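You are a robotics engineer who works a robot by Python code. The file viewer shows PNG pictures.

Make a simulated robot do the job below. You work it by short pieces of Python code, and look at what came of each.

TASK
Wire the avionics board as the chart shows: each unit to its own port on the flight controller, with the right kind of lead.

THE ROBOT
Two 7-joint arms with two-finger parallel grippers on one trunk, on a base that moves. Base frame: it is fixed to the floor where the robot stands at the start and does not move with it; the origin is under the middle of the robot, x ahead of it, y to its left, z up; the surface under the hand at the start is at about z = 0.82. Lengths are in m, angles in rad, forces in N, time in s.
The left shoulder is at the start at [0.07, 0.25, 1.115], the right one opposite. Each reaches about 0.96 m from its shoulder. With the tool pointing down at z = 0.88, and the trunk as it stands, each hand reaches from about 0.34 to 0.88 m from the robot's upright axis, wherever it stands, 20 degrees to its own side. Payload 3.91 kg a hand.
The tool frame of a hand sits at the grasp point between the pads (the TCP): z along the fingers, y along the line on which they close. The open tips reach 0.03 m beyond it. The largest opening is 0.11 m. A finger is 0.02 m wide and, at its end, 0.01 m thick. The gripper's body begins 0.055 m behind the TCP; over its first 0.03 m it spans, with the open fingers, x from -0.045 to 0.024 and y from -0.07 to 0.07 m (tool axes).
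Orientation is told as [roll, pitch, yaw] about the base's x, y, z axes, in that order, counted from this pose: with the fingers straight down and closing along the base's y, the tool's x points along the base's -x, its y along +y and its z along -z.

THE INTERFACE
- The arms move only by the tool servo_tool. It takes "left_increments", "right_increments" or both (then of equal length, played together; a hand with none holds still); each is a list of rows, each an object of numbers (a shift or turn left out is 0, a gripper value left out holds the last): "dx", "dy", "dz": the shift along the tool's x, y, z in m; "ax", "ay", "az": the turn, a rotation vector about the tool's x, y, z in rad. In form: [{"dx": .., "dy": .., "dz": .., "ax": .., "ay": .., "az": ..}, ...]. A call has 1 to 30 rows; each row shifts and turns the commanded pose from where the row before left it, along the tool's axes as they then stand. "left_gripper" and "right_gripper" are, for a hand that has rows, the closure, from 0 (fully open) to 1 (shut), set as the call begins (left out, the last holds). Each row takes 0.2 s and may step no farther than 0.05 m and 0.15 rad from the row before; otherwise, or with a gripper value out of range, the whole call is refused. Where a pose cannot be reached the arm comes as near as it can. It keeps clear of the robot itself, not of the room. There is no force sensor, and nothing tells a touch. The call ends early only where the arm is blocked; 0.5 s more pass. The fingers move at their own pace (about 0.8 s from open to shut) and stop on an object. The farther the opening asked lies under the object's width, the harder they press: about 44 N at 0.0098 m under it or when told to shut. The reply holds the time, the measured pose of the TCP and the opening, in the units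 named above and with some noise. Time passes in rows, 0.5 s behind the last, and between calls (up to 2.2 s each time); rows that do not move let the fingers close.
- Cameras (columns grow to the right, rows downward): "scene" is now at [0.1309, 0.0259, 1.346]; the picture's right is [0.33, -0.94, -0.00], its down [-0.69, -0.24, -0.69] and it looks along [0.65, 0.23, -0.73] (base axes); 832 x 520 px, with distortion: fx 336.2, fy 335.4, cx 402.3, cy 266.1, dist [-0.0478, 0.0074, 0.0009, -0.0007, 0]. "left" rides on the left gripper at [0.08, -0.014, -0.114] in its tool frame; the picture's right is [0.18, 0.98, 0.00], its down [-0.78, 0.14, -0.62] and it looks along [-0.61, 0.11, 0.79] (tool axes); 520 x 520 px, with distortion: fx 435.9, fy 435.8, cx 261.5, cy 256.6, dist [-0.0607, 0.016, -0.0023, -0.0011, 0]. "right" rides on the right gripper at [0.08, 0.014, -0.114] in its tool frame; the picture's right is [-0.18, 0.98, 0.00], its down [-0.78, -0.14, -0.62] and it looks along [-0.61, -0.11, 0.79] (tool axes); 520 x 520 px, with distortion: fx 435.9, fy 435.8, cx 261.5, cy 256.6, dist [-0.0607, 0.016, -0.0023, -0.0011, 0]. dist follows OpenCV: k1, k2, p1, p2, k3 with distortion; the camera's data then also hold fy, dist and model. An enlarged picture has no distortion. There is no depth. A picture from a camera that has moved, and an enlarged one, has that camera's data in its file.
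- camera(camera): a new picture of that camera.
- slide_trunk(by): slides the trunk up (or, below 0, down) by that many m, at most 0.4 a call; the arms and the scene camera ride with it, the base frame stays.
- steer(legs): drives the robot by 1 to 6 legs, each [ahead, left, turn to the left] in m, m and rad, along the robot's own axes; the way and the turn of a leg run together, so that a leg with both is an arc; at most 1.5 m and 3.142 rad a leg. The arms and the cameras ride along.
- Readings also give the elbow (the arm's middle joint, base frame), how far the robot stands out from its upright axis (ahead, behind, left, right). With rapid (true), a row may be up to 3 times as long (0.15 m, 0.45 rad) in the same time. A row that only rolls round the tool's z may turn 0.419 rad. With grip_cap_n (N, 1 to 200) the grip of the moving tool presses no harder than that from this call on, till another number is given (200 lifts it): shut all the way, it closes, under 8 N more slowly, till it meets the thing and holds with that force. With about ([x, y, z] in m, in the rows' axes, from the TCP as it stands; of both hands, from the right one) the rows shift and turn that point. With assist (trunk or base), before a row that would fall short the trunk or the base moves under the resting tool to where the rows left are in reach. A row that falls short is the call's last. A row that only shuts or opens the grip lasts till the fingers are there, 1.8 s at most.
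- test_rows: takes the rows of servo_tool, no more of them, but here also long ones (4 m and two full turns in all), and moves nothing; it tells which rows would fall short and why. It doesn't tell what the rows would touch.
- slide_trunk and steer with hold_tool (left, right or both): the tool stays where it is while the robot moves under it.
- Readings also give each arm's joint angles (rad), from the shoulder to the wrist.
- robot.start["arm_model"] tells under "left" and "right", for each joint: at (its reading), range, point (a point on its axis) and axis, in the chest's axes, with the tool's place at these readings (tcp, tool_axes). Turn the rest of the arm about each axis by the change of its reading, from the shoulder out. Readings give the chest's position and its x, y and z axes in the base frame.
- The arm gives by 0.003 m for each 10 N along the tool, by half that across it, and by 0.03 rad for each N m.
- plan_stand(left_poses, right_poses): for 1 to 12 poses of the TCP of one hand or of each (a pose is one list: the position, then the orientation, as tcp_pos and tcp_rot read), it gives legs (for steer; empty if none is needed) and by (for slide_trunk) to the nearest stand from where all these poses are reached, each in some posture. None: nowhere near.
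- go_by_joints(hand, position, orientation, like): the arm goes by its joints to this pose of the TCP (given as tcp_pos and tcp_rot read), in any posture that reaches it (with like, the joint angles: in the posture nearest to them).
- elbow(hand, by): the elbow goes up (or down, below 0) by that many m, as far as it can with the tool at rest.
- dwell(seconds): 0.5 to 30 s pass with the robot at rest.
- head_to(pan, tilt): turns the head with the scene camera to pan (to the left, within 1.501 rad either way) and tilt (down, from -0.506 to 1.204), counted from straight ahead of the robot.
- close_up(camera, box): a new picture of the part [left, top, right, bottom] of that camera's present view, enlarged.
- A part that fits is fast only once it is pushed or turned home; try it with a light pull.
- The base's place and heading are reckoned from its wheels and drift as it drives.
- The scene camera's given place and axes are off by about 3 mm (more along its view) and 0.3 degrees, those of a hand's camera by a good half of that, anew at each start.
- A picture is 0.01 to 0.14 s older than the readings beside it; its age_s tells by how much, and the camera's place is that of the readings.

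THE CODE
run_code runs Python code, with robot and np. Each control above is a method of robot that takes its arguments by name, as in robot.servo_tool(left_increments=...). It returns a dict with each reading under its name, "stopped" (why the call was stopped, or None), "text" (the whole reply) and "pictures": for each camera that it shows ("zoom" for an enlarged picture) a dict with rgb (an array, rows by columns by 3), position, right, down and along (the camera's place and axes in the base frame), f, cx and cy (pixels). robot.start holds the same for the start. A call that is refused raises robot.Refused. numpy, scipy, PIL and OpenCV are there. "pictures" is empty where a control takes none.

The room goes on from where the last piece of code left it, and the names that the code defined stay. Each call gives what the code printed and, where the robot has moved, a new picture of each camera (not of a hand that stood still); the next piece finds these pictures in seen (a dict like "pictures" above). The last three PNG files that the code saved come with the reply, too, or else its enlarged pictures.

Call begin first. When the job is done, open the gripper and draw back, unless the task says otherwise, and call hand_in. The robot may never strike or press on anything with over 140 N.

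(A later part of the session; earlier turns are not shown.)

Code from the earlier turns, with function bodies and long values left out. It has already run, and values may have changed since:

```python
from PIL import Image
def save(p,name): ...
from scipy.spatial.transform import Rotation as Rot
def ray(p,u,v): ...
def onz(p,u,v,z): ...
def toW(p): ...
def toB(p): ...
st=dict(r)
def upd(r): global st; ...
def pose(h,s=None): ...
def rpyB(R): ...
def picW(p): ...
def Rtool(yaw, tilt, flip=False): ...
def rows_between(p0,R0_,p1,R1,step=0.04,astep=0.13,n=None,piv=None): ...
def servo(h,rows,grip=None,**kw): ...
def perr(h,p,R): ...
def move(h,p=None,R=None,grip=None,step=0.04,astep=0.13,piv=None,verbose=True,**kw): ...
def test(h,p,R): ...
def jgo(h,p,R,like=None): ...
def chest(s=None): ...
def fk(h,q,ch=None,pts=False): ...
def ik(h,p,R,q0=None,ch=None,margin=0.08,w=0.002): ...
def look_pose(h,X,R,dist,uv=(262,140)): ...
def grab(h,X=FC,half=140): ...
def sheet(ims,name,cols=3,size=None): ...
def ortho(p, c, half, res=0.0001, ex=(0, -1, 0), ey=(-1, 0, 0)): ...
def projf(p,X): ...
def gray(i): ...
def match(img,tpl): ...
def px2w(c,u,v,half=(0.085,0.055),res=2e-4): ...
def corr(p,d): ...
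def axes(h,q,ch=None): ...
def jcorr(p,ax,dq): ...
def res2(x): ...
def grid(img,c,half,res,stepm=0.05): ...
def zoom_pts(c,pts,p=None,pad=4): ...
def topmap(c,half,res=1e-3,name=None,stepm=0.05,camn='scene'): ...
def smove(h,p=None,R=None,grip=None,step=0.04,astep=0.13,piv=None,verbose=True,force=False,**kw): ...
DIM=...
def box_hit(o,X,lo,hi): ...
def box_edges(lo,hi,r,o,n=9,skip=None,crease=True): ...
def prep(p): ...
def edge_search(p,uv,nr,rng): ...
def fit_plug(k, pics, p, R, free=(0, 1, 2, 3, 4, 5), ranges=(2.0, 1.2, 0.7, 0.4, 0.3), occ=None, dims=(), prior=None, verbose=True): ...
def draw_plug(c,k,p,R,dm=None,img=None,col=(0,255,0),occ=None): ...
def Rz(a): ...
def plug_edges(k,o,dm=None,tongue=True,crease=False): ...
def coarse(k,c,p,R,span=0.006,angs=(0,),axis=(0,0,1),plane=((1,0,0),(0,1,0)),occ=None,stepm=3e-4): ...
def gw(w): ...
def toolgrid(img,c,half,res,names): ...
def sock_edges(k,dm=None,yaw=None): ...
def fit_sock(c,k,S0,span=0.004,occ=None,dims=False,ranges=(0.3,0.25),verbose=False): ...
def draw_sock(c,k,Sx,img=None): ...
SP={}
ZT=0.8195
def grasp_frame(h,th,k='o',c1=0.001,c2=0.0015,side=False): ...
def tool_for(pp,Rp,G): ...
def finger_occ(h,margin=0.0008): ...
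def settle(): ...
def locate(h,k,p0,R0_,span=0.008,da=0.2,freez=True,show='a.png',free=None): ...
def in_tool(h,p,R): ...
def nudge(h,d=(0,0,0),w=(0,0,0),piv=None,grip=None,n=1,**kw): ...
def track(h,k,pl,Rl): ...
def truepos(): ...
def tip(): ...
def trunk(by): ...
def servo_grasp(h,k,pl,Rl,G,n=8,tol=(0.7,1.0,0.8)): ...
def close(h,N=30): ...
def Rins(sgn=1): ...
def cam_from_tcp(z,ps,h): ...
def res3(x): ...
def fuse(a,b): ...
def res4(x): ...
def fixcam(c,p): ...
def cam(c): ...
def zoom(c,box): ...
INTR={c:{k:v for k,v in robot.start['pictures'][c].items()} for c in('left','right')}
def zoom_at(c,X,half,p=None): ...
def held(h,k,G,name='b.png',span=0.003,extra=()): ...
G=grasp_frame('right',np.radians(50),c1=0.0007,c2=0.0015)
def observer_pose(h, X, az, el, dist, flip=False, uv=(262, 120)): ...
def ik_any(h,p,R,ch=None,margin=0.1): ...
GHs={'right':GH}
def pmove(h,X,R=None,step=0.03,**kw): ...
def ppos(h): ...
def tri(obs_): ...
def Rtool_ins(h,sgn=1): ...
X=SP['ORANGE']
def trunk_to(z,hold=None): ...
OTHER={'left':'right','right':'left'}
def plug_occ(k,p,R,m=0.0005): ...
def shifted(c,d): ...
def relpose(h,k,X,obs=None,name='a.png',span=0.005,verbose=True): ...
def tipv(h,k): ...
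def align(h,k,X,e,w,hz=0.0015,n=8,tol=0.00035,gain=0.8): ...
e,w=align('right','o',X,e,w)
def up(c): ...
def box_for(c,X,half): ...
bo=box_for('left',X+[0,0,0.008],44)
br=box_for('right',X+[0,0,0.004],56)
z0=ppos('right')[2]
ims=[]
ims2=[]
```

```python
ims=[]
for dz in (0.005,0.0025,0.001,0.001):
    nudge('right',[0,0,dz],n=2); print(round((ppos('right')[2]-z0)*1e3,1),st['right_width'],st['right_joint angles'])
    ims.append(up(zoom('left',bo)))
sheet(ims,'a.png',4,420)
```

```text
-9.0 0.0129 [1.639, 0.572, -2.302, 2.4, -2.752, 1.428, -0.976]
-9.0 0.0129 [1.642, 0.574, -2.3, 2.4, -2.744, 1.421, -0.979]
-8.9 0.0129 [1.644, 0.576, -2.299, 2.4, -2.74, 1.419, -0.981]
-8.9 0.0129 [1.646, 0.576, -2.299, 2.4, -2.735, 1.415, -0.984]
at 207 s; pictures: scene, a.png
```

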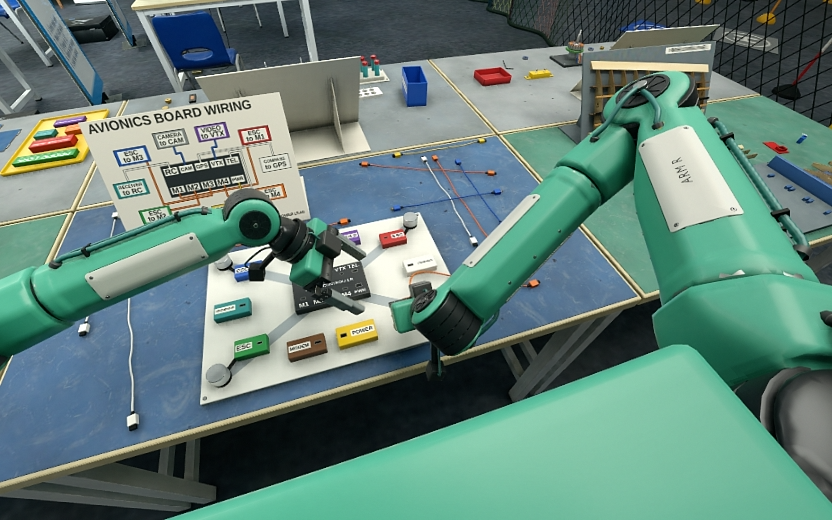

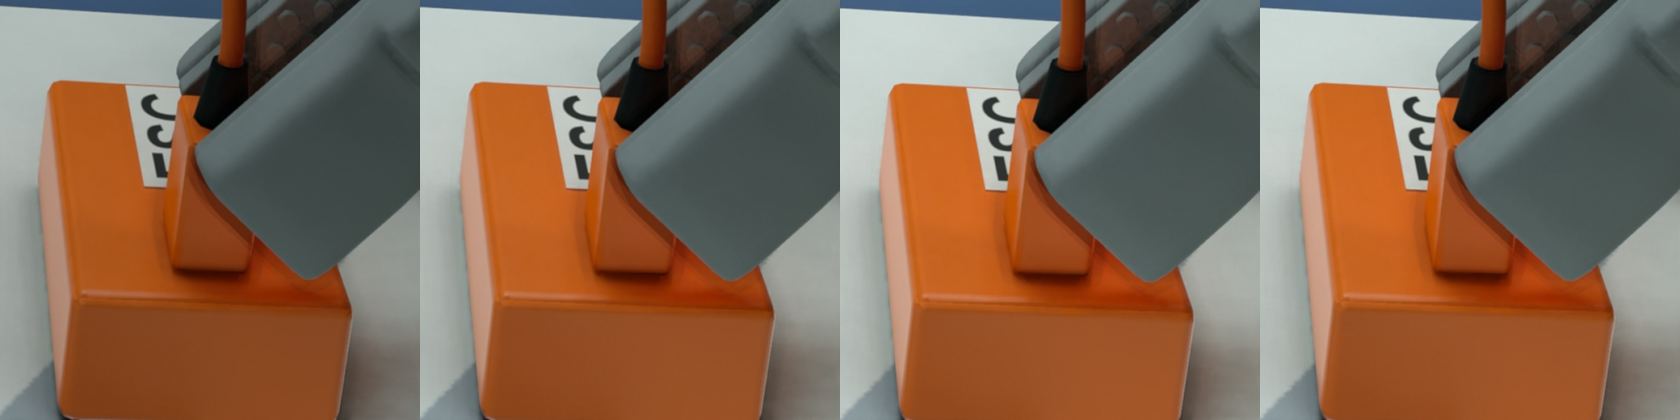

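```python
nudge('right',[0,0,-0.0025],n=2)
servo('right',[dict(dx=0.0)],grip=gw(0.020)); print(st['right_width'],ppos('right')[2]-z0)
ims=[up(zoom('left',bo))]
servo('right',[dict(dz=-0.01)]*3); ims.append(up(zoom('left',bo)))
servo('right',[dict(dz=-0.02)]*2)
nudge('right',[0,0,0.08],n=3); ims.append(up(zoom('left',bo)))
sheet(ims,'a.png',3)
smove('left',[0.50,0.30,1.08],Rtool(-0.5,0.3))
smove('right',[0.45,-0.45,1.12],Rtool(0.3,0.3))
upd(robot.head_to(pan=-0.2,tilt=0.9))
topmap([0.62,-0.33,0.832],(0.30,0.28),6e-4,'b.png');
```

```text
0.0199 -0.009021459842081914
left at [0.5007 0.2996 1.0802] err mm [-0.7  0.4 -0.2] mrad [ 3. -0. -1.] w 0.11 q [1.585, 1.216, -1.401, 2.183, 1.541, -1.445, 0.476]
Traceback (most recent call last):
  File "code45", line 10, in <module>
    smove('right',[0.45,-0.45,1.12],Rtool(0.3,0.3))
    ~~~~~^^^^^^^^^^^^^^^^^^^^^^^^^^^^^^^^^^^^^^^^^^
  File "code16", line 6, in smove
    if 'every row is in reach' not in t and not force: raise RuntimeError(t)
                                                       ^^^^^^^^^^^^^^^^^^^^^
RuntimeError: right hand would fall short: row 1, 2, 3, 4 (row 1: joint 4 at its end (1 is at the shoulder); short by 0.089 m and 0.122 rad; another posture of the arm reaches the last pose; with assist the robot looks for a place from which the rows are in reach)
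at 214 s; pictures: scene, right, left, a.png
```

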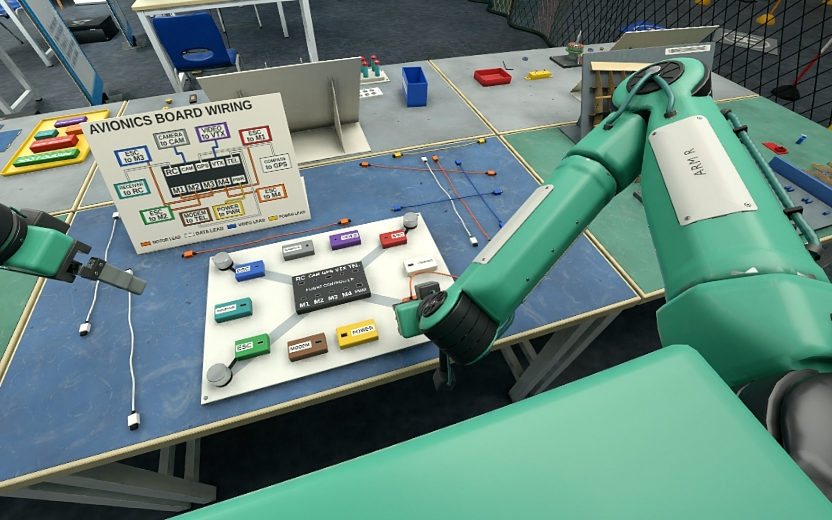

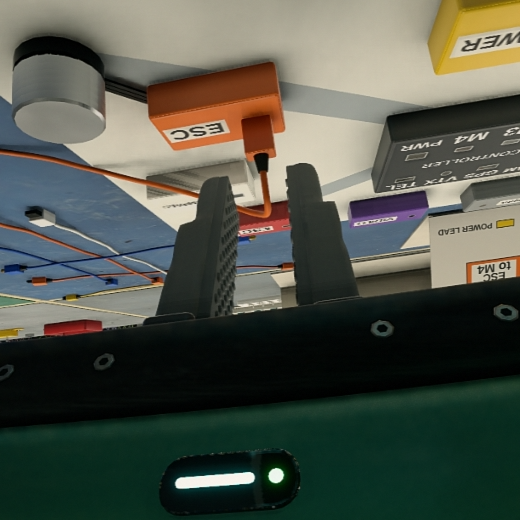

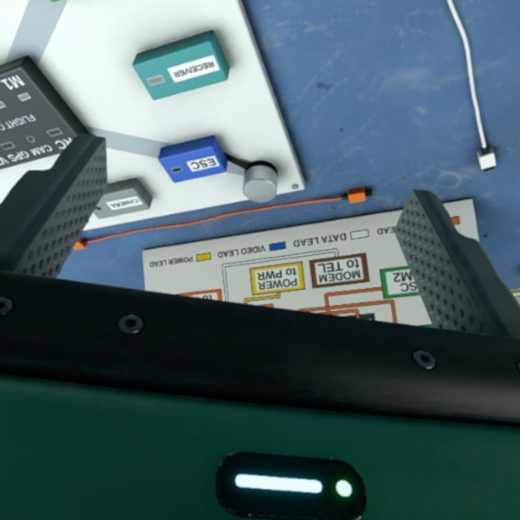

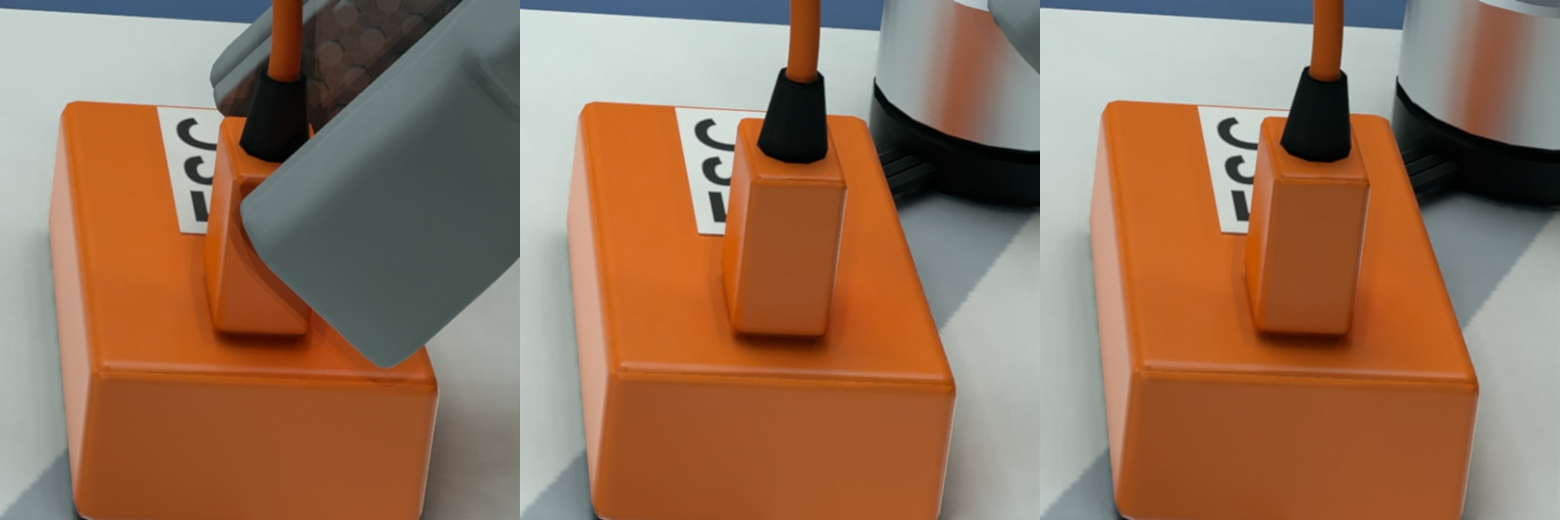

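```python
print(pose('right'),st['right_joint angles'])
def upd(r):
    global st,last
    last=r
    if 'left_tcp_pos' in r: st=dict(r)
    if r.get('stopped'): print('STOPPED:',r['stopped'])
    extra=[l for l in r.get('text','').split('\n') if l.strip() and l.split(':')[0] not in r]
    if extra: print('NOTE:',' | '.join(extra)[:400])
    return r
trunk(0.12); print(pose('right')[0])
r=servo('right',[dict(dx=0.0)]); print(r['text'][:300]); print(pose('right')[0])
```

```text
(array([ 0.4128, -0.1466,  0.9205]), array([[-0.7622,  0.0116,  0.6472],
       [ 0.0084,  0.9999, -0.0081],
       [-0.6473, -0.0008, -0.7623]])) [1.689, 0.581, -2.258, 2.513, -2.674, 1.503, -0.965]
[ 0.4134 -0.1472  1.0404]
clock: 216.3
left_tcp_pos: [0.3774, 0.3977, 1.2013]
left_tcp_rot: [-0.003, -0.301, -0.1]
left_width: 0.11
left_joint angles: [1.623, 1.216, -1.431, 2.182, 1.555, -1.442, 0.476]
left_elbow: [0.0009, 0.585, 1.3288]
right_tcp_pos: [0.472, -0.0491, 1.0409]
right_tcp_rot: [-0.001, -0.704, 0.389]
right_wi
[ 0.4132 -0.1472  1.0409]
at 216 s; pictures: scene, right, left
```

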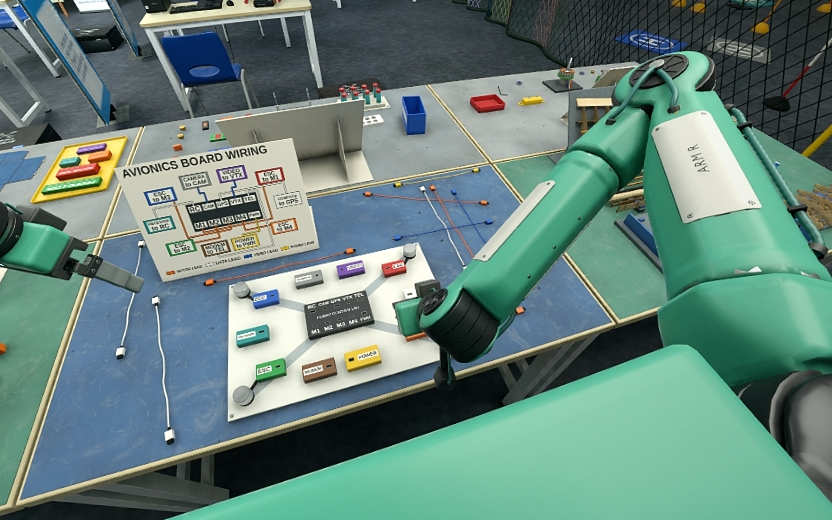

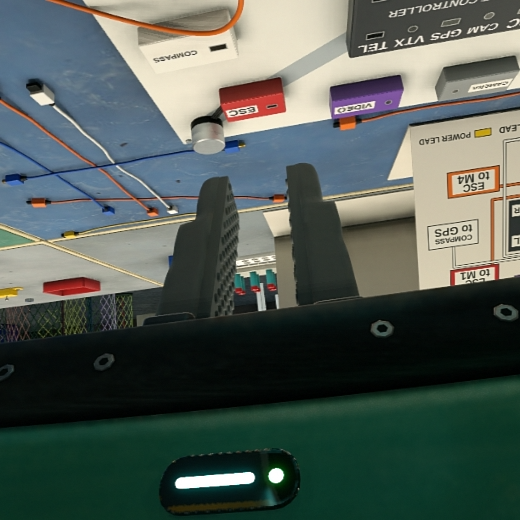

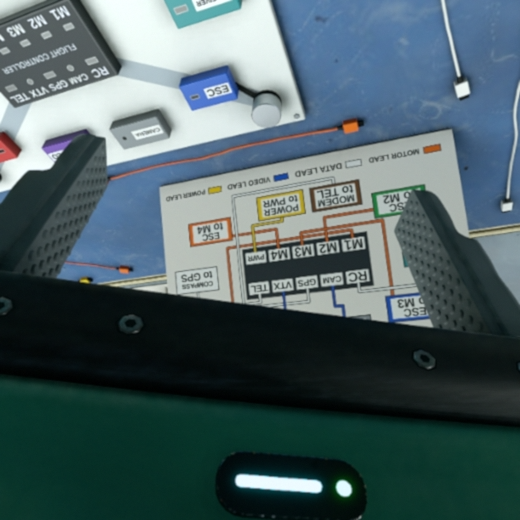

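```python
smove('right',[0.52,-0.20,1.08],Rtool(0,0.2))
smove('right',[0.42,-0.62,1.18],Rtool(-0.3,0.2))
upd(robot.head_to(pan=-0.3,tilt=0.9))
topmap([0.69,-0.33,0.832],(0.32,0.35),7e-4,'a.png');
save(zoom_at('scene',[0.80,-0.40,0.825],44),'b.png')
```

```text
right at [ 0.5201 -0.2019  1.0811] err mm [-0.1  1.9 -1.1] mrad [6. 7. 6.] w 0.0199 q [1.92, 0.778, -2.143, 2.105, -1.735, 1.119, -1.803]
right at [ 0.4217 -0.619   1.1786] err mm [-1.7 -1.   1.4] mrad [-0. -7. -4.] w 0.0199 q [2.189, 1.756, -1.963, 1.899, -1.691, 1.635, -2.7]
at 223 s; pictures: scene, right, a.png, b.png
```

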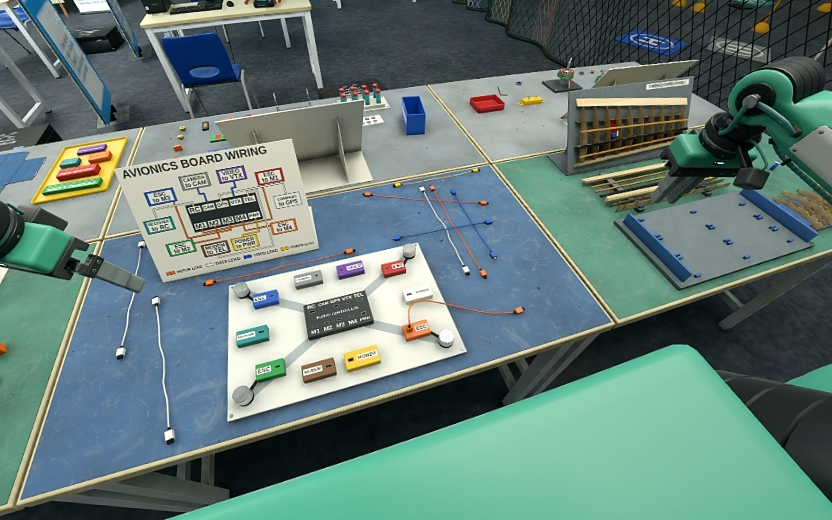

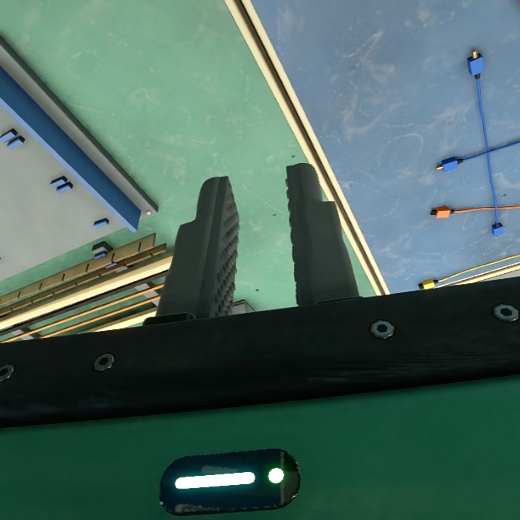

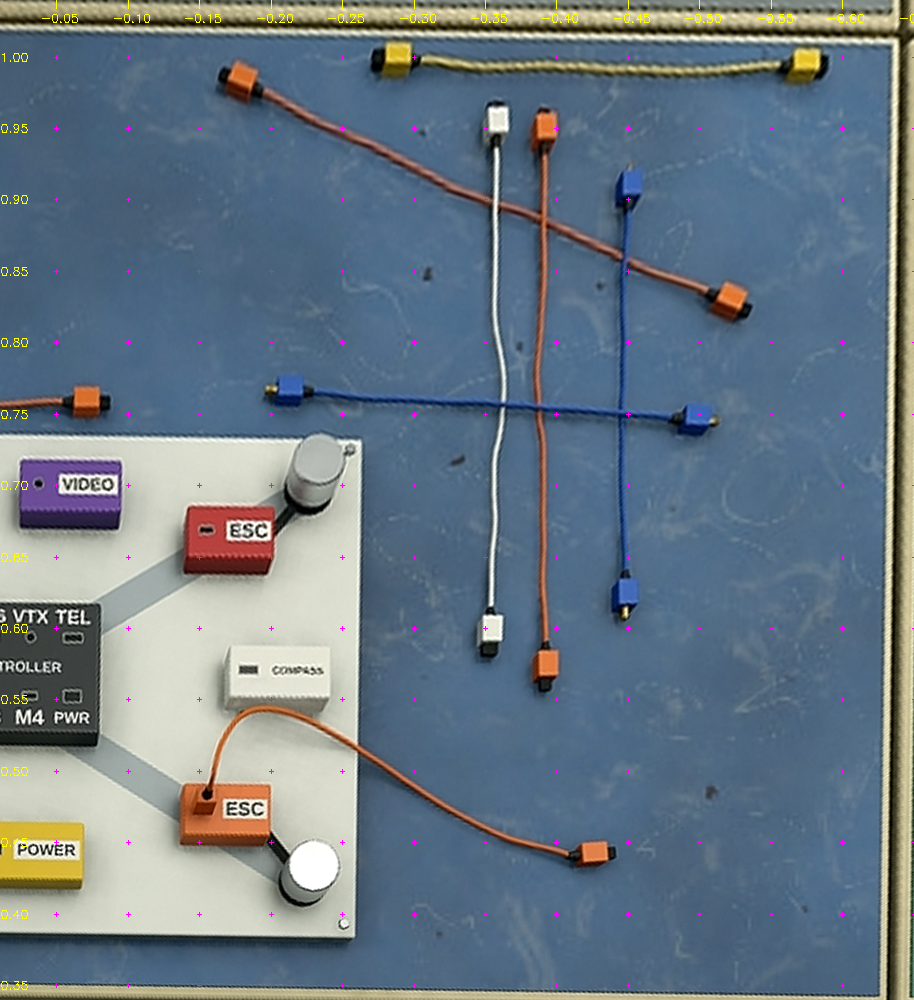

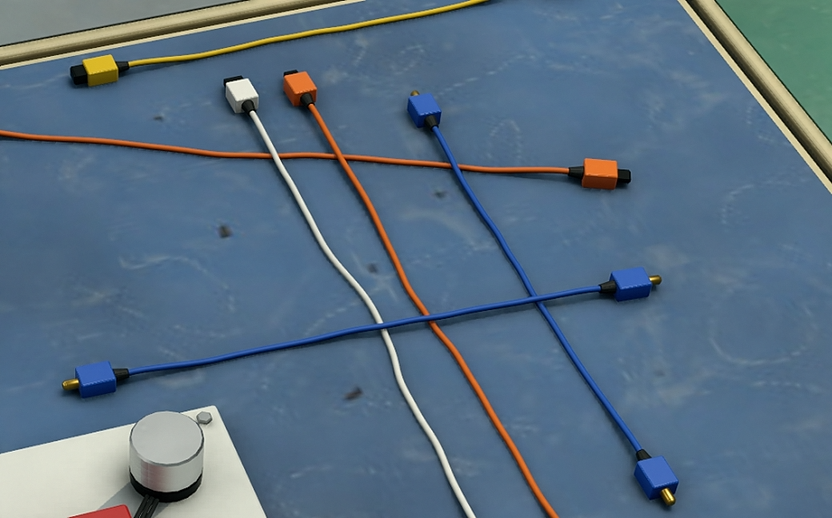

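```python
smove('right',[0.50,-0.38,1.22],Rtool(0.3,0.4))
q=list(st['right_joint angles']); like=q[:4]+[q[4]+np.pi,-q[5],q[6]+np.pi]
jgo('right',[0.50,-0.38,1.22],Rtool(0.3,0.4),like)
C1={'right':0.0024,'left':0.0024}
def plugR(yaw,side=False): return Rz(yaw)@(Rot.from_euler('x',np.pi/2).as_matrix() if side else np.eye(3))
def hover(h,k,p0,yaw,th=50,side=False,zt=None,da=0.2,span=0.008,hi=0.08,opening=0.030):
    global G
    G=grasp_frame(h,np.radians(th),k,C1[h],0.004,side); hh=(DIM[k]['W'] if side else DIM[k]['T'])/2
    pl=np.array([p0[0],p0[1],(zt or ZT)+hh]); Rl=plugR(yaw,side)
    p,R=tool_for(pl+[0,0,hi],Rl,G); smove(h,p,R,grip=gw(opening))
    p,R=tool_for(pl+[0,0,0.028],Rl,G); smove(h,p,R,verbose=False)
    return locate(h,k,pl,Rl,span=span,da=da)
def grasp(h,k,pl,Rl,lift=0.03):
    p,R=tool_for(pl+[0,0,0.005],Rl,G); smove(h,p,R,step=0.012,verbose=False); down=0
    for i in range(6):
        z=zoom_at(h,pl-Rl[:,0]*0.006,62); occ=finger_occ(h); ax=5 if abs(Rl[2,2])>0.7 else 4
        p,R=coarse(k,z,pl,Rl,span=0.0044,occ=occ,stepm=4e-4)
        pl,Rl,_=fit_plug(k,[z],p,R,free=(0,1,2,ax),ranges=(.6,.4,.3),occ=occ,verbose=False)
        q,Q=pose(h); d=pl-(q+Q@G[0]); e=np.array([d@Rl[:,0],d@np.cross([0,0,1],Rl[:,0]),d[2]])*1e3
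        w=Rot.from_matrix(Rl@G[1].T@Q.T).as_rotvec(); print(' grasp err a,side,z mm',np.round(e,1),'mrad',np.round(w*1e3))
        if i>0 and abs(e[0])<1.0 and abs(e[1])<1.2 and (e[2]>-0.7 or down>0.002): break
        if i==5: break
        if i==0: dd=d+[0,0,0.0008]
        else:
            dd=d*0.8; dd[2]=min(dd[2],0.001) if down<0.002 else 0; dd[2]=max(dd[2],-0.0015); down-=dd[2]
        nudge(h,dd,w if (np.linalg.norm(w)>0.02 and i==0) else (0,0,0),piv=G[0],n=2)
    Image.fromarray(draw_plug(z,k,pl,Rl,occ=occ)).save('a.png')
    if abs(e[0])>2 or abs(e[1])>3 or abs(e[2])>3: raise RuntimeError('grasp pose off')
    close(h); nudge(h,[0,0,lift],n=3); GHs[h]=held(h,k,G)
trunk_to(1.235)
upd(robot.head_to(pan=0.3,tilt=0.9))
pl,Rl=hover('left','w',[0.388,0.370],np.radians(188))
```

```text
right at [ 0.5006 -0.3801  1.2209] err mm [-0.6  0.1 -0.9] mrad [ 1.  2. -2.] w 0.0199 q [2.19, 1.396, -2.018, 2.168, -1.576, 1.285, -2.67]
right jgo at [ 0.501  -0.3807  1.2202] err mm [-1.   0.7 -0.2] mrad [-2. -1. -3.] q [2.049, 1.405, -1.873, 2.166, 1.552, -1.306, 0.468]
left at [0.4215 0.3762 0.9294] err mm [-0.4 -1.5 -0.6] mrad [2. 2. 7.] w 0.0306 q [1.326, 1.061, -1.716, 1.679, 2.009, -1.868, 0.771]
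fit w n 73 median mm 0.030 inl 0.96 {}
plug fixed-z [0.3876 0.3724 0.8245] free [0.3871 0.3724 0.8233] yaw deg -169.4 a_z 0.000
at 238 s; pictures: scene, right, left, a.png
```

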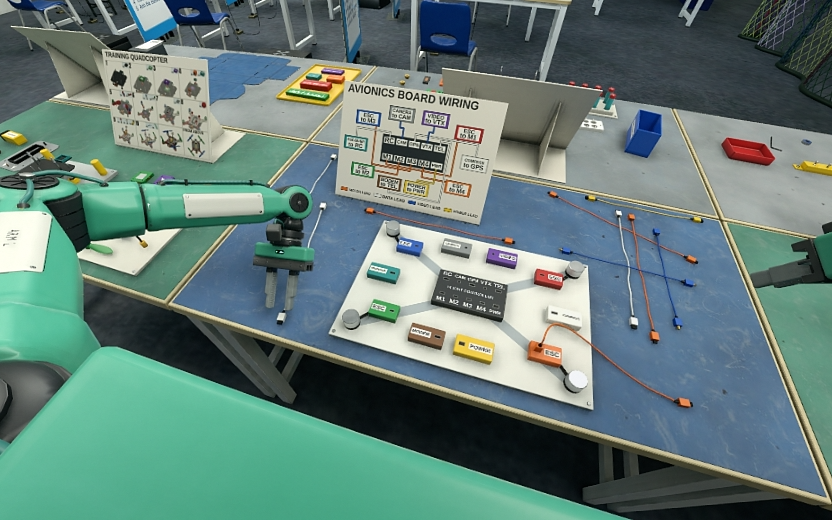

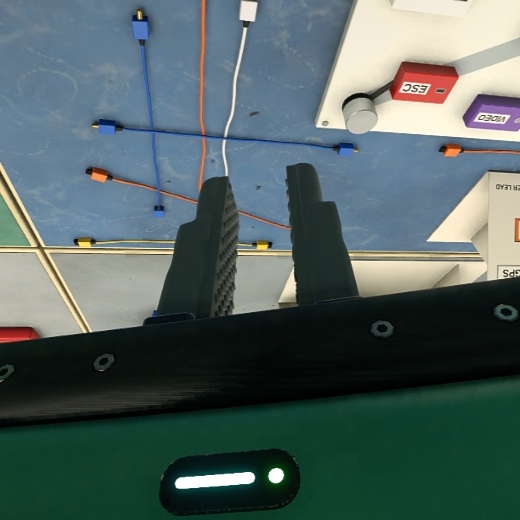

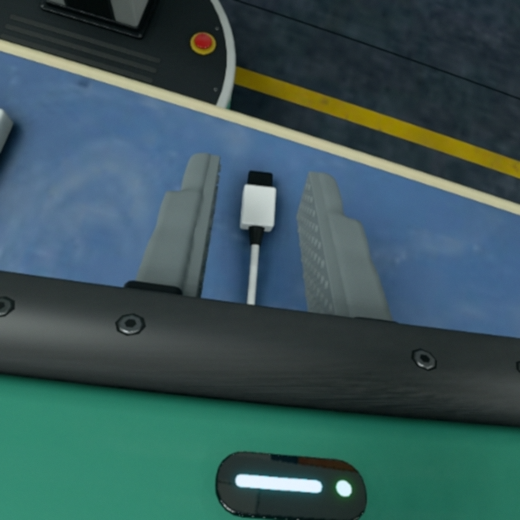

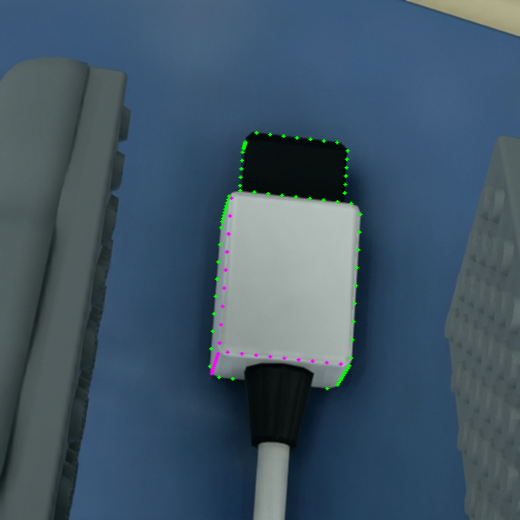

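```python
grasp('left','w',pl,Rl)
```

```text
grasp err a,side,z mm [-1.1 -0.3 -5.4] mrad [-7. -7. -5.]
 grasp err a,side,z mm [-0.6 -1.1 -1.3] mrad [-6. -8. -5.]
 grasp err a,side,z mm [ 0.1 -0.4  0.1] mrad [-6. -8. -6.]
fit w n 37 median mm 0.016 inl 1.00 {}
held: in tool [0.0031 0.0002 0.0418] slip mm (a,w,t) [ 0.6  -0.24 -0.15] turn deg [-0.  -1.1  0. ] width 0.0129
at 242 s; pictures: scene, left, a.png, b.png
```

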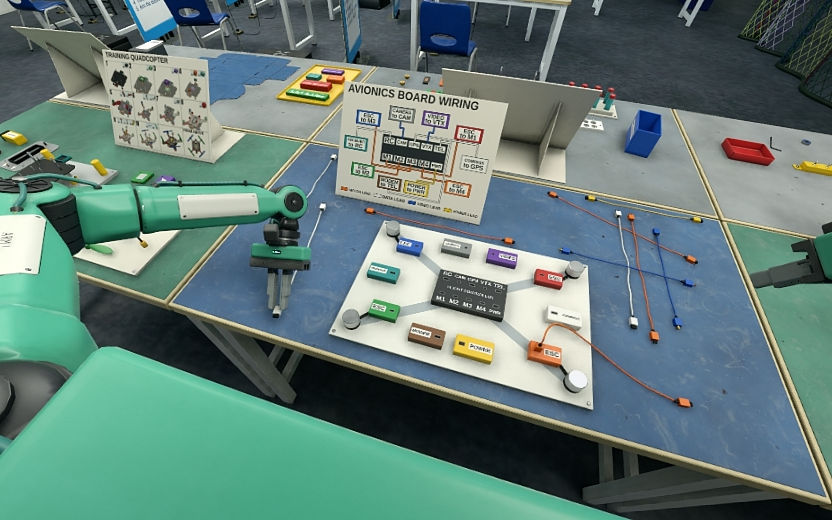

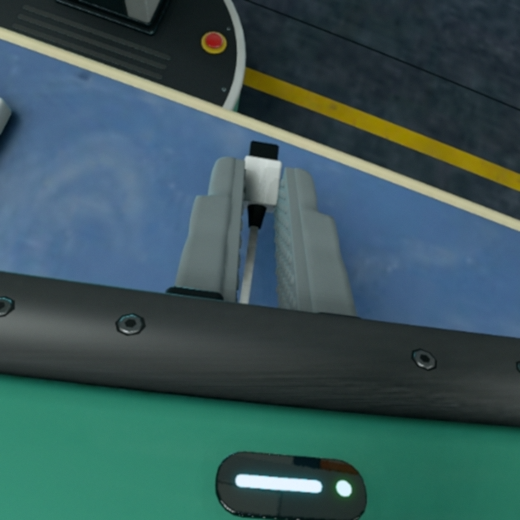

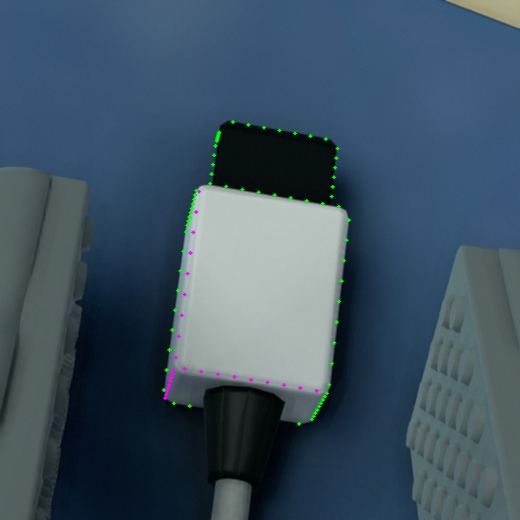

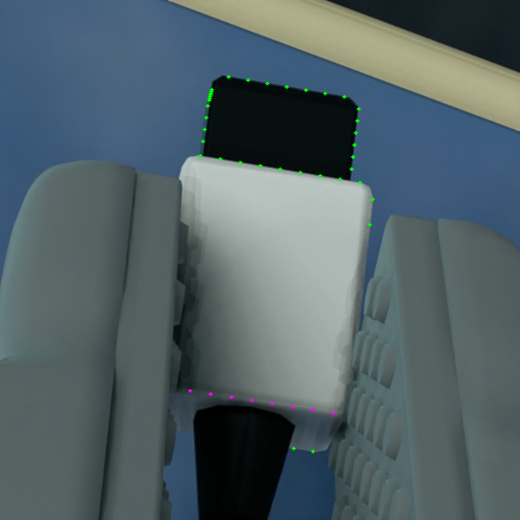

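```python
pmove('left',[0.38,0.40,0.93],Rtool(0.1,-0.4))
pmove('left',[0.30,0.49,0.95],Rtool(0,-0.2))
save(zoom_at('scene',[0.55,0.42,0.83],90),'a.png')
pmove('left',[0.33,0.36,0.95],Rtool(0,-0.1))
pmove('left',[0.42,0.25,0.95],Rtool(0,0.1))
X=SP['RECEIVER']
pmove('left',X+[0,0,0.07],Rtool_ins('left'))
p,R=observer_pose('right',X,np.radians(-75),np.radians(30),0.28); print(p); smove('right',p+[0,-0.05,0.08],R,grip=0.0); smove('right',p,R)
```

```text
left at [0.4005 0.4005 0.968 ] err mm [-1.4  1.2 -0.7] mrad [-4.  2.  7.] w 0.0129 q [1.412, 1.319, -1.63, 2.032, 1.724, -1.672, 0.812]
left at [0.309  0.492  0.9874] err mm [ 2.3 -2.3  3. ] mrad [ 2. -1. -2.] w 0.0129 q [1.353, 1.758, -1.529, 2.246, 1.592, -1.587, 0.492]
left at [0.3404 0.3573 0.9941] err mm [-3.2  2.4 -2.8] mrad [-0.  3. -3.] w 0.0129 q [1.321, 1.473, -1.473, 2.421, 1.518, -1.545, 0.953]
left at [0.4163 0.2511 0.9909] err mm [ 2.6 -1.3  1. ] mrad [ 3. -4.  6.] w 0.0129 q [1.363, 1.096, -1.51, 2.363, 1.319, -1.518, 1.267]
left at [0.5393 0.1772 0.9553] err mm [-1.  -0.9 -1.8] mrad [-4.  2. -1.] w 0.0129 q [1.248, 0.846, -1.62, 2.236, 0.497, -1.391, 1.504]
[0.5892 0.0699 0.9528]
right at [0.5892 0.0228 1.0316] err mm [ 0.  -2.9  1.2] mrad [ 1. -0.  5.] w 0.1099 q [1.525, 0.476, -1.655, 1.571, 2.07, -0.981, -0.925]
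right at [0.5888 0.0681 0.9523] err mm [0.4 1.8 0.5] mrad [ 3.  3. -8.] w 0.1099 q [1.424, 0.356, -1.693, 1.466, 2.011, -0.899, -0.96]
at 257 s; pictures: scene, right, left, a.png
```

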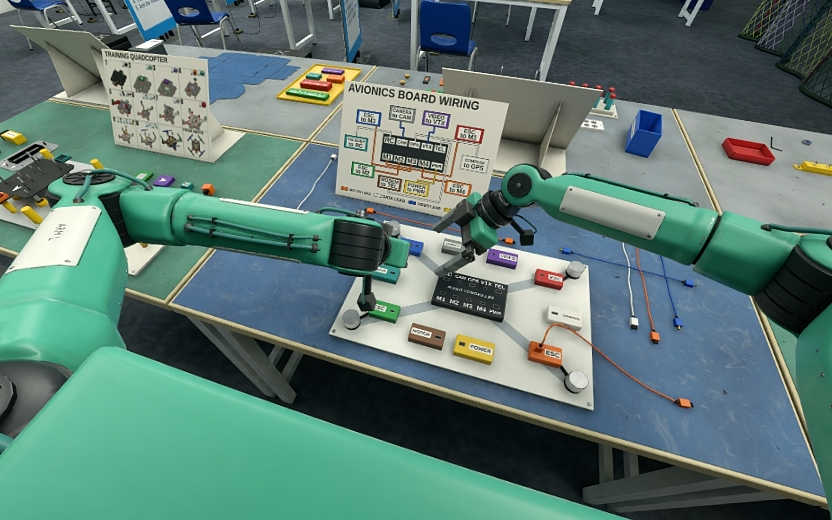

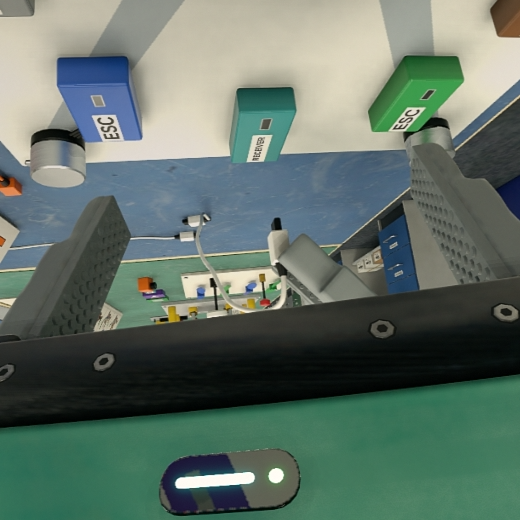

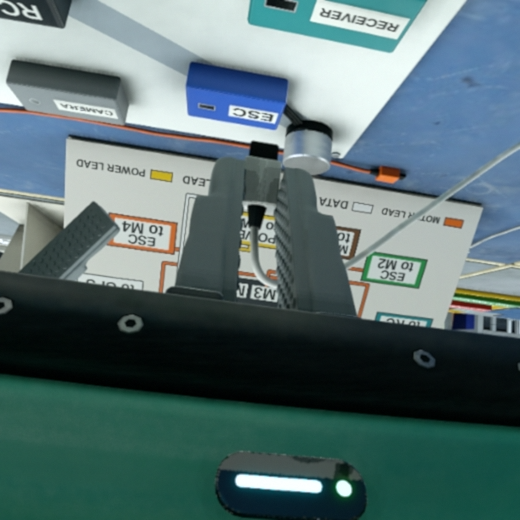

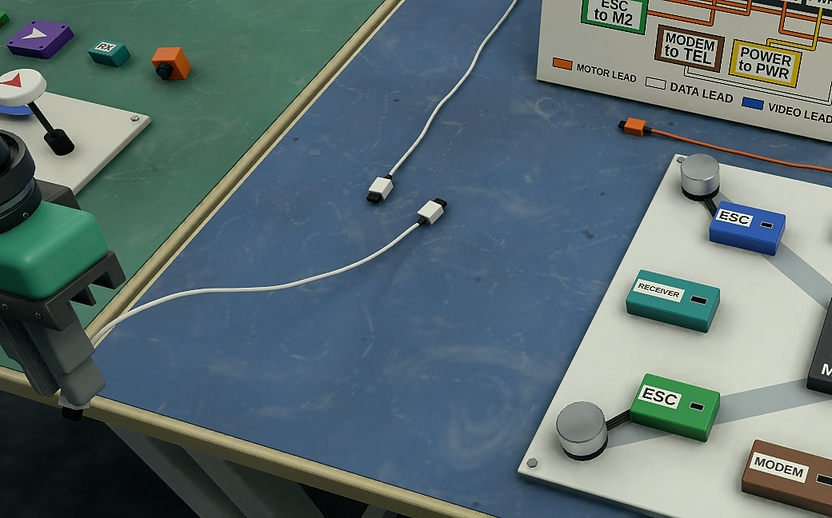

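```python
pmove('left',X+[0,0,0.016],Rtool_ins('left'),step=0.02)
GHs['left']=held('left','w',GHs['left'],name=None)
e,w=relpose('left','w',X,name='b.png')
e,w=align('left','w',X,e,w)
```

```text
left at [0.539  0.1765 0.897 ] err mm [-0.7 -0.2  2.5] mrad [-3. -0. -2.] w 0.0129 q [1.154, 0.824, -1.67, 2.166, 0.368, -1.328, 1.543]
fit w n 38 median mm 0.016 inl 0.97 {}
held: in tool [0.0027 0.0003 0.0428] slip mm (a,w,t) [ 0.46 -0.07 -0.94] turn deg [-0.  -0.7 -0. ] width 0.0129
 tip-socket mm [ 0.48 -0.24  5.11] own view only [ 1.37 -0.14  4.58] tilt deg [ 0.3 -0.8  0.4]
cmd [-0.29  0.14 -2.16] tip-socket mm [ 0.71 -0.45  4.32] own view only [ 1.02 -0.4   4.02] tilt deg [ 0.2 -0.9  0.3]
cmd [-0.43  0.27 -1.69] tip-socket mm [-0.29  0.07  2.21] own view only [0.41 0.17 1.73] tilt deg [ 0.2 -0.9  0.4]
at 260 s; pictures: scene, left, b.png, a.png
```

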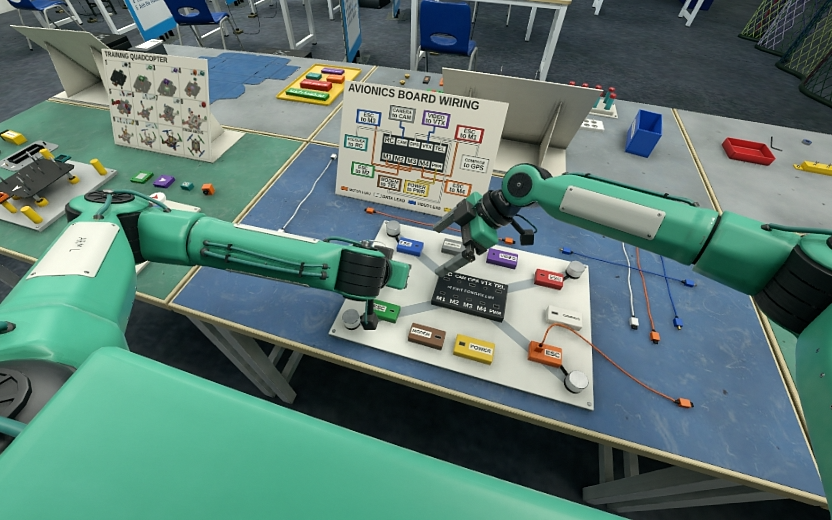

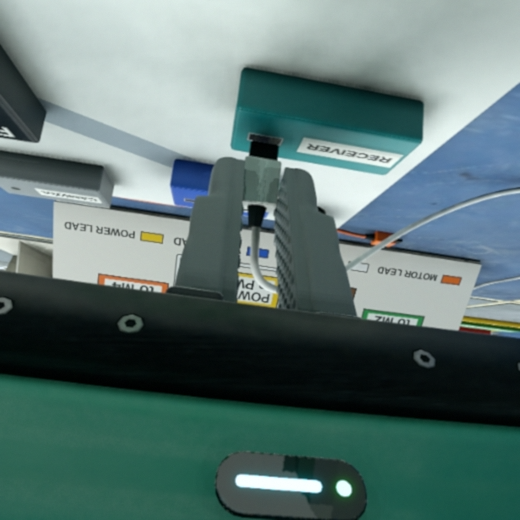

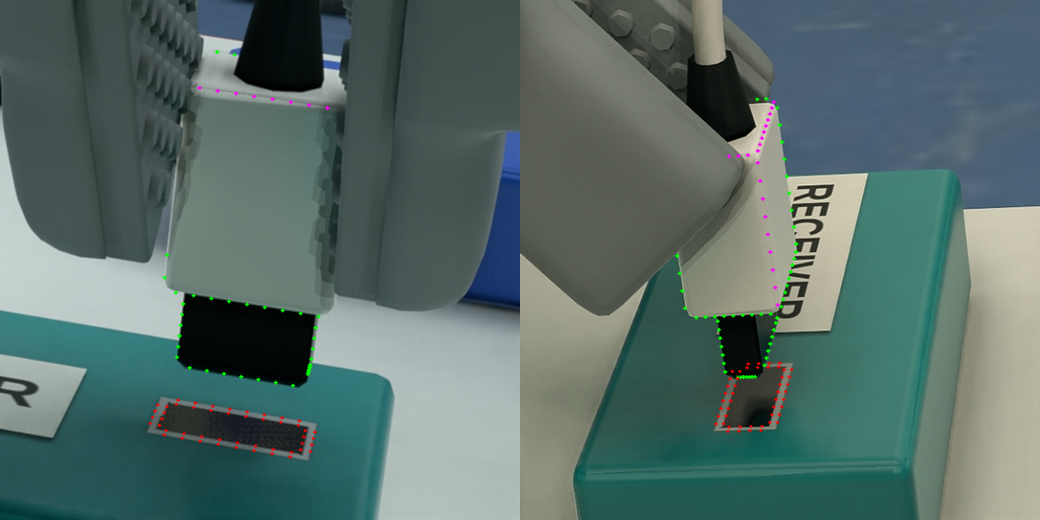

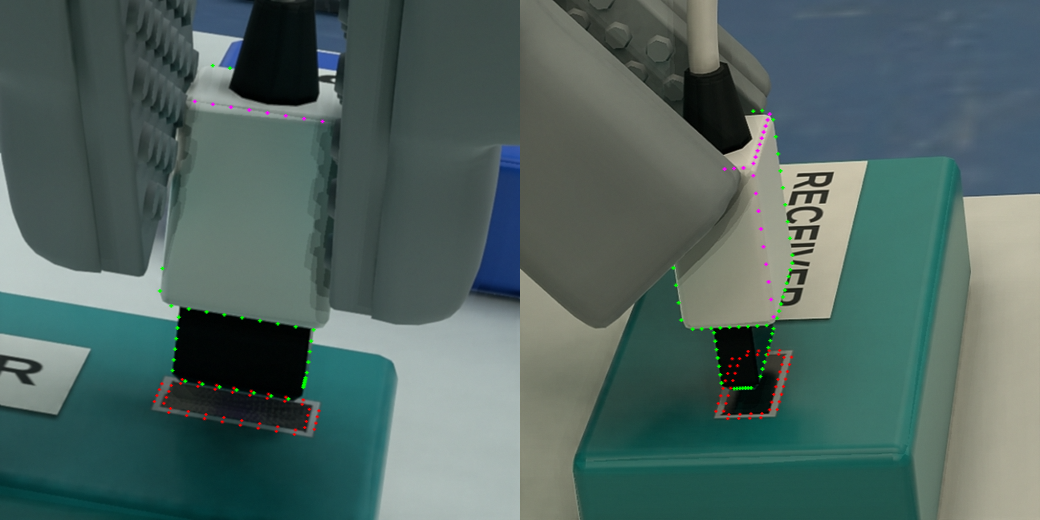

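```python
import inspect
REF={}
_zoom=zoom
def zoom(c,box):
    z=_zoom(c,box); z['box']=list(box); z['cam']=c; return z
def relpose(h,k,X,obs=None,name='a.png',span=0.005,verbose=True,Rd=None):
    obs=obs or OTHER[h]; q,Q=pose(h); g=GHs[h]; p=q+Q@g[0]; R=Q@g[1]; mid=(X+p-R[:,0]*0.018)/2
    zr=zoom_at(h,mid,56); zo=zoom_at(obs,mid,44); prep(zr); prep(zo); focc=finger_occ(h,0.0001); po=plug_occ(k,p,R)
    Sr,_=fit_sock(zr,k,X,span=span,occ=lambda c,Y:po(c,Y)|focc(c,Y))
    d=p-zo['position']; d/=np.linalg.norm(d); e1=np.cross(d,[0,0,1.]); e1/=np.linalg.norm(e1); e2=np.cross(d,e1)
    hz=max(0,(p-Sr)[2]); vis=lambda Y,pp:(Y-pp)@R[:,0]>hz-0.0005
    p2,_=coarse(k,zo,p,R,span=span+0.002,plane=(e1,e2),occ=lambda c,Y:focc(c,Y)|vis(Y,p))
    sh=p2-p; po2=plug_occ(k,p2,R)
    So,_=fit_sock(zo,k,Sr+sh,span=0.003,occ=lambda c,Y:po2(c,Y)|focc(shifted(c,-sh),Y-sh))
    cr=shifted(zr,X-Sr); co=shifted(zo,X-So); dr=X-Sr; do=sh+X-So
    pj=tri([(cr,*projf(zr,p)[0]),(co,*projf(zo,p2)[0])])
    def occ(c,Y):
        ref_=(p+dr) if c is cr else (p+do); dd=pj-ref_; dc=dr if c is cr else do
        return focc(shifted(c,-dc),Y-dd-dc)|(Y[:,2]<X[2]+0.0004)
    Rn=R.copy(); j=1 if abs(R[:,1]@Q[:,1])>0.7 else 2
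    pr=lambda pp,RR_: np.r_[np.cross(RR_[:,j],Rn[:,j])*40,Rot.from_matrix(Rn.T@RR_).as_rotvec()*2]
    pf,Rf,_=fit_plug(k,[cr,co],pj,R,ranges=(.6,.4,.3),occ=occ,prior=pr,verbose=False)
    e=pf+Rf[:,0]*DIM[k]['tl']-X; e1v=p+R[:,0]*DIM[k]['tl']-Sr
    if k=='b': w=-np.cross(Rf[:,0],[0,0,-1.])
    else:
        Rd=min((Rins(1),Rins(-1)),key=lambda A:np.linalg.norm(A-Rf)); w=Rot.from_matrix(Rf@Rd.T).as_rotvec()
    if verbose: print(' tip-socket mm',np.round(e*1e3,2),'own view only',np.round(e1v*1e3,2),'tilt deg',np.round(np.degrees(w),1))
    if name: sheet([draw_sock(c,k,X,draw_plug(c,k,pf,Rf,occ=occ))[::(-1 if c['down'][2]>0 else 1),::(-1 if c['down'][2]>0 else 1)] for c in(cr,co)],name)
    X_,T_,w_=plug_edges(k,Rf.T@(co['position']-pf))
    REF.update(co=co,cr=cr,pf=pf,Rf=Rf,occ=occ,e=e)
    return e,w
def gap(h,k,X,guess):
    co=REF['co']; z=zoom(co['cam'],co['box']); c=dict(co); c['rgb']=z['rgb']; c.pop('lab',None)
    pf,Rf,occ0=REF['pf'],REF['Rf'],REF['occ']; p0=np.array([X[0],X[1],X[2]+guess])
    d=p0-c['position']; e1=np.cross(d,[0,0,1.]); e1/=np.linalg.norm(e1)
    mk=lambda pp:(lambda cc,Y: occ0(co,Y+(pf-pp))|((Y-pp)@Rf[:,0]>0.0002))
    p,_=coarse(k,c,p0,Rf,span=0.0045,plane=(e1*0.35,(0,0,1)),occ=mk(p0),stepm=2.5e-4)
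    pr=lambda pp,RR_: np.array([(pp-p0)@np.cross(e1,[0,0,1])*1e4])
    p,_,_=fit_plug(k,[c],p,Rf,free=(0,1,2),ranges=(.4,.3),occ=mk(p),prior=pr,verbose=False)
    return (p-X)[2],c
def press(h,k,X,e,over=0.0045):
    tl=DIM[k]['tl']; ims=[]; g0=e[2]+tl
    nudge(h,[0,0,-(e[2]+0.0045)],n=3); g,c=gap(h,k,X,0.006); print('gap mm %.2f'%(g*1e3)); ims.append(up(c))
    if g>0.0072:
        nudge(h,[0,0,e[2]+0.0045],n=2); sheet(ims,'a.png'); print('did not enter; backed off'); return False
    nudge(h,[0,0,-(tl-0.0045+over)],n=4); g1,c=gap(h,k,X,0.002); print('gap mm %.2f'%(g1*1e3)); ims.append(up(c)); tot=over
    for i in range(3):
        nudge(h,[0,0,-0.002],n=2); tot+=0.002; g2,c=gap(h,k,X,0.002); print('gap mm %.2f'%(g2*1e3),'overtravel',tot)
        if g2<0.0009 and g1-g2<0.00025: break
        g1=g2
    ims.append(up(c))
    nudge(h,[0,0,tot+0.002],n=4); g3,c=gap(h,k,X,0.002); print('under pull gap mm %.2f'%(g3*1e3)); ims.append(up(c))
    nudge(h,[0,0,-0.002],n=1); ims.append(up(zoom(h,REF['cr']['box'])))
    sheet(ims,'a.png',5,340); return g2<0.0009 and g3-g2<0.0005
def release(h,w=0.020,back=0.03,upz=0.08,name='b.png'):
    servo(h,[dict(dx=0.0)],grip=gw(w)); servo(h,[dict(dz=-back/3)]*3)
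    co=REF['co']; ims=[up(zoom(co['cam'],co['box'])),up(cam(h))]; sheet(ims,name)
e,w=relpose('left','w',X); ok=press('left','w',X,e); print(ok)
if ok: release('left')
```

```text
tip-socket mm [-0.29  0.07  2.22] own view only [0.41 0.17 1.73] tilt deg [ 0.2 -0.9  0.3]
gap mm 6.47
gap mm 0.87
gap mm -0.20 overtravel 0.0065
gap mm -0.20 overtravel 0.0085
under pull gap mm 0.47
False
at 264 s; pictures: scene, left, a.png
```

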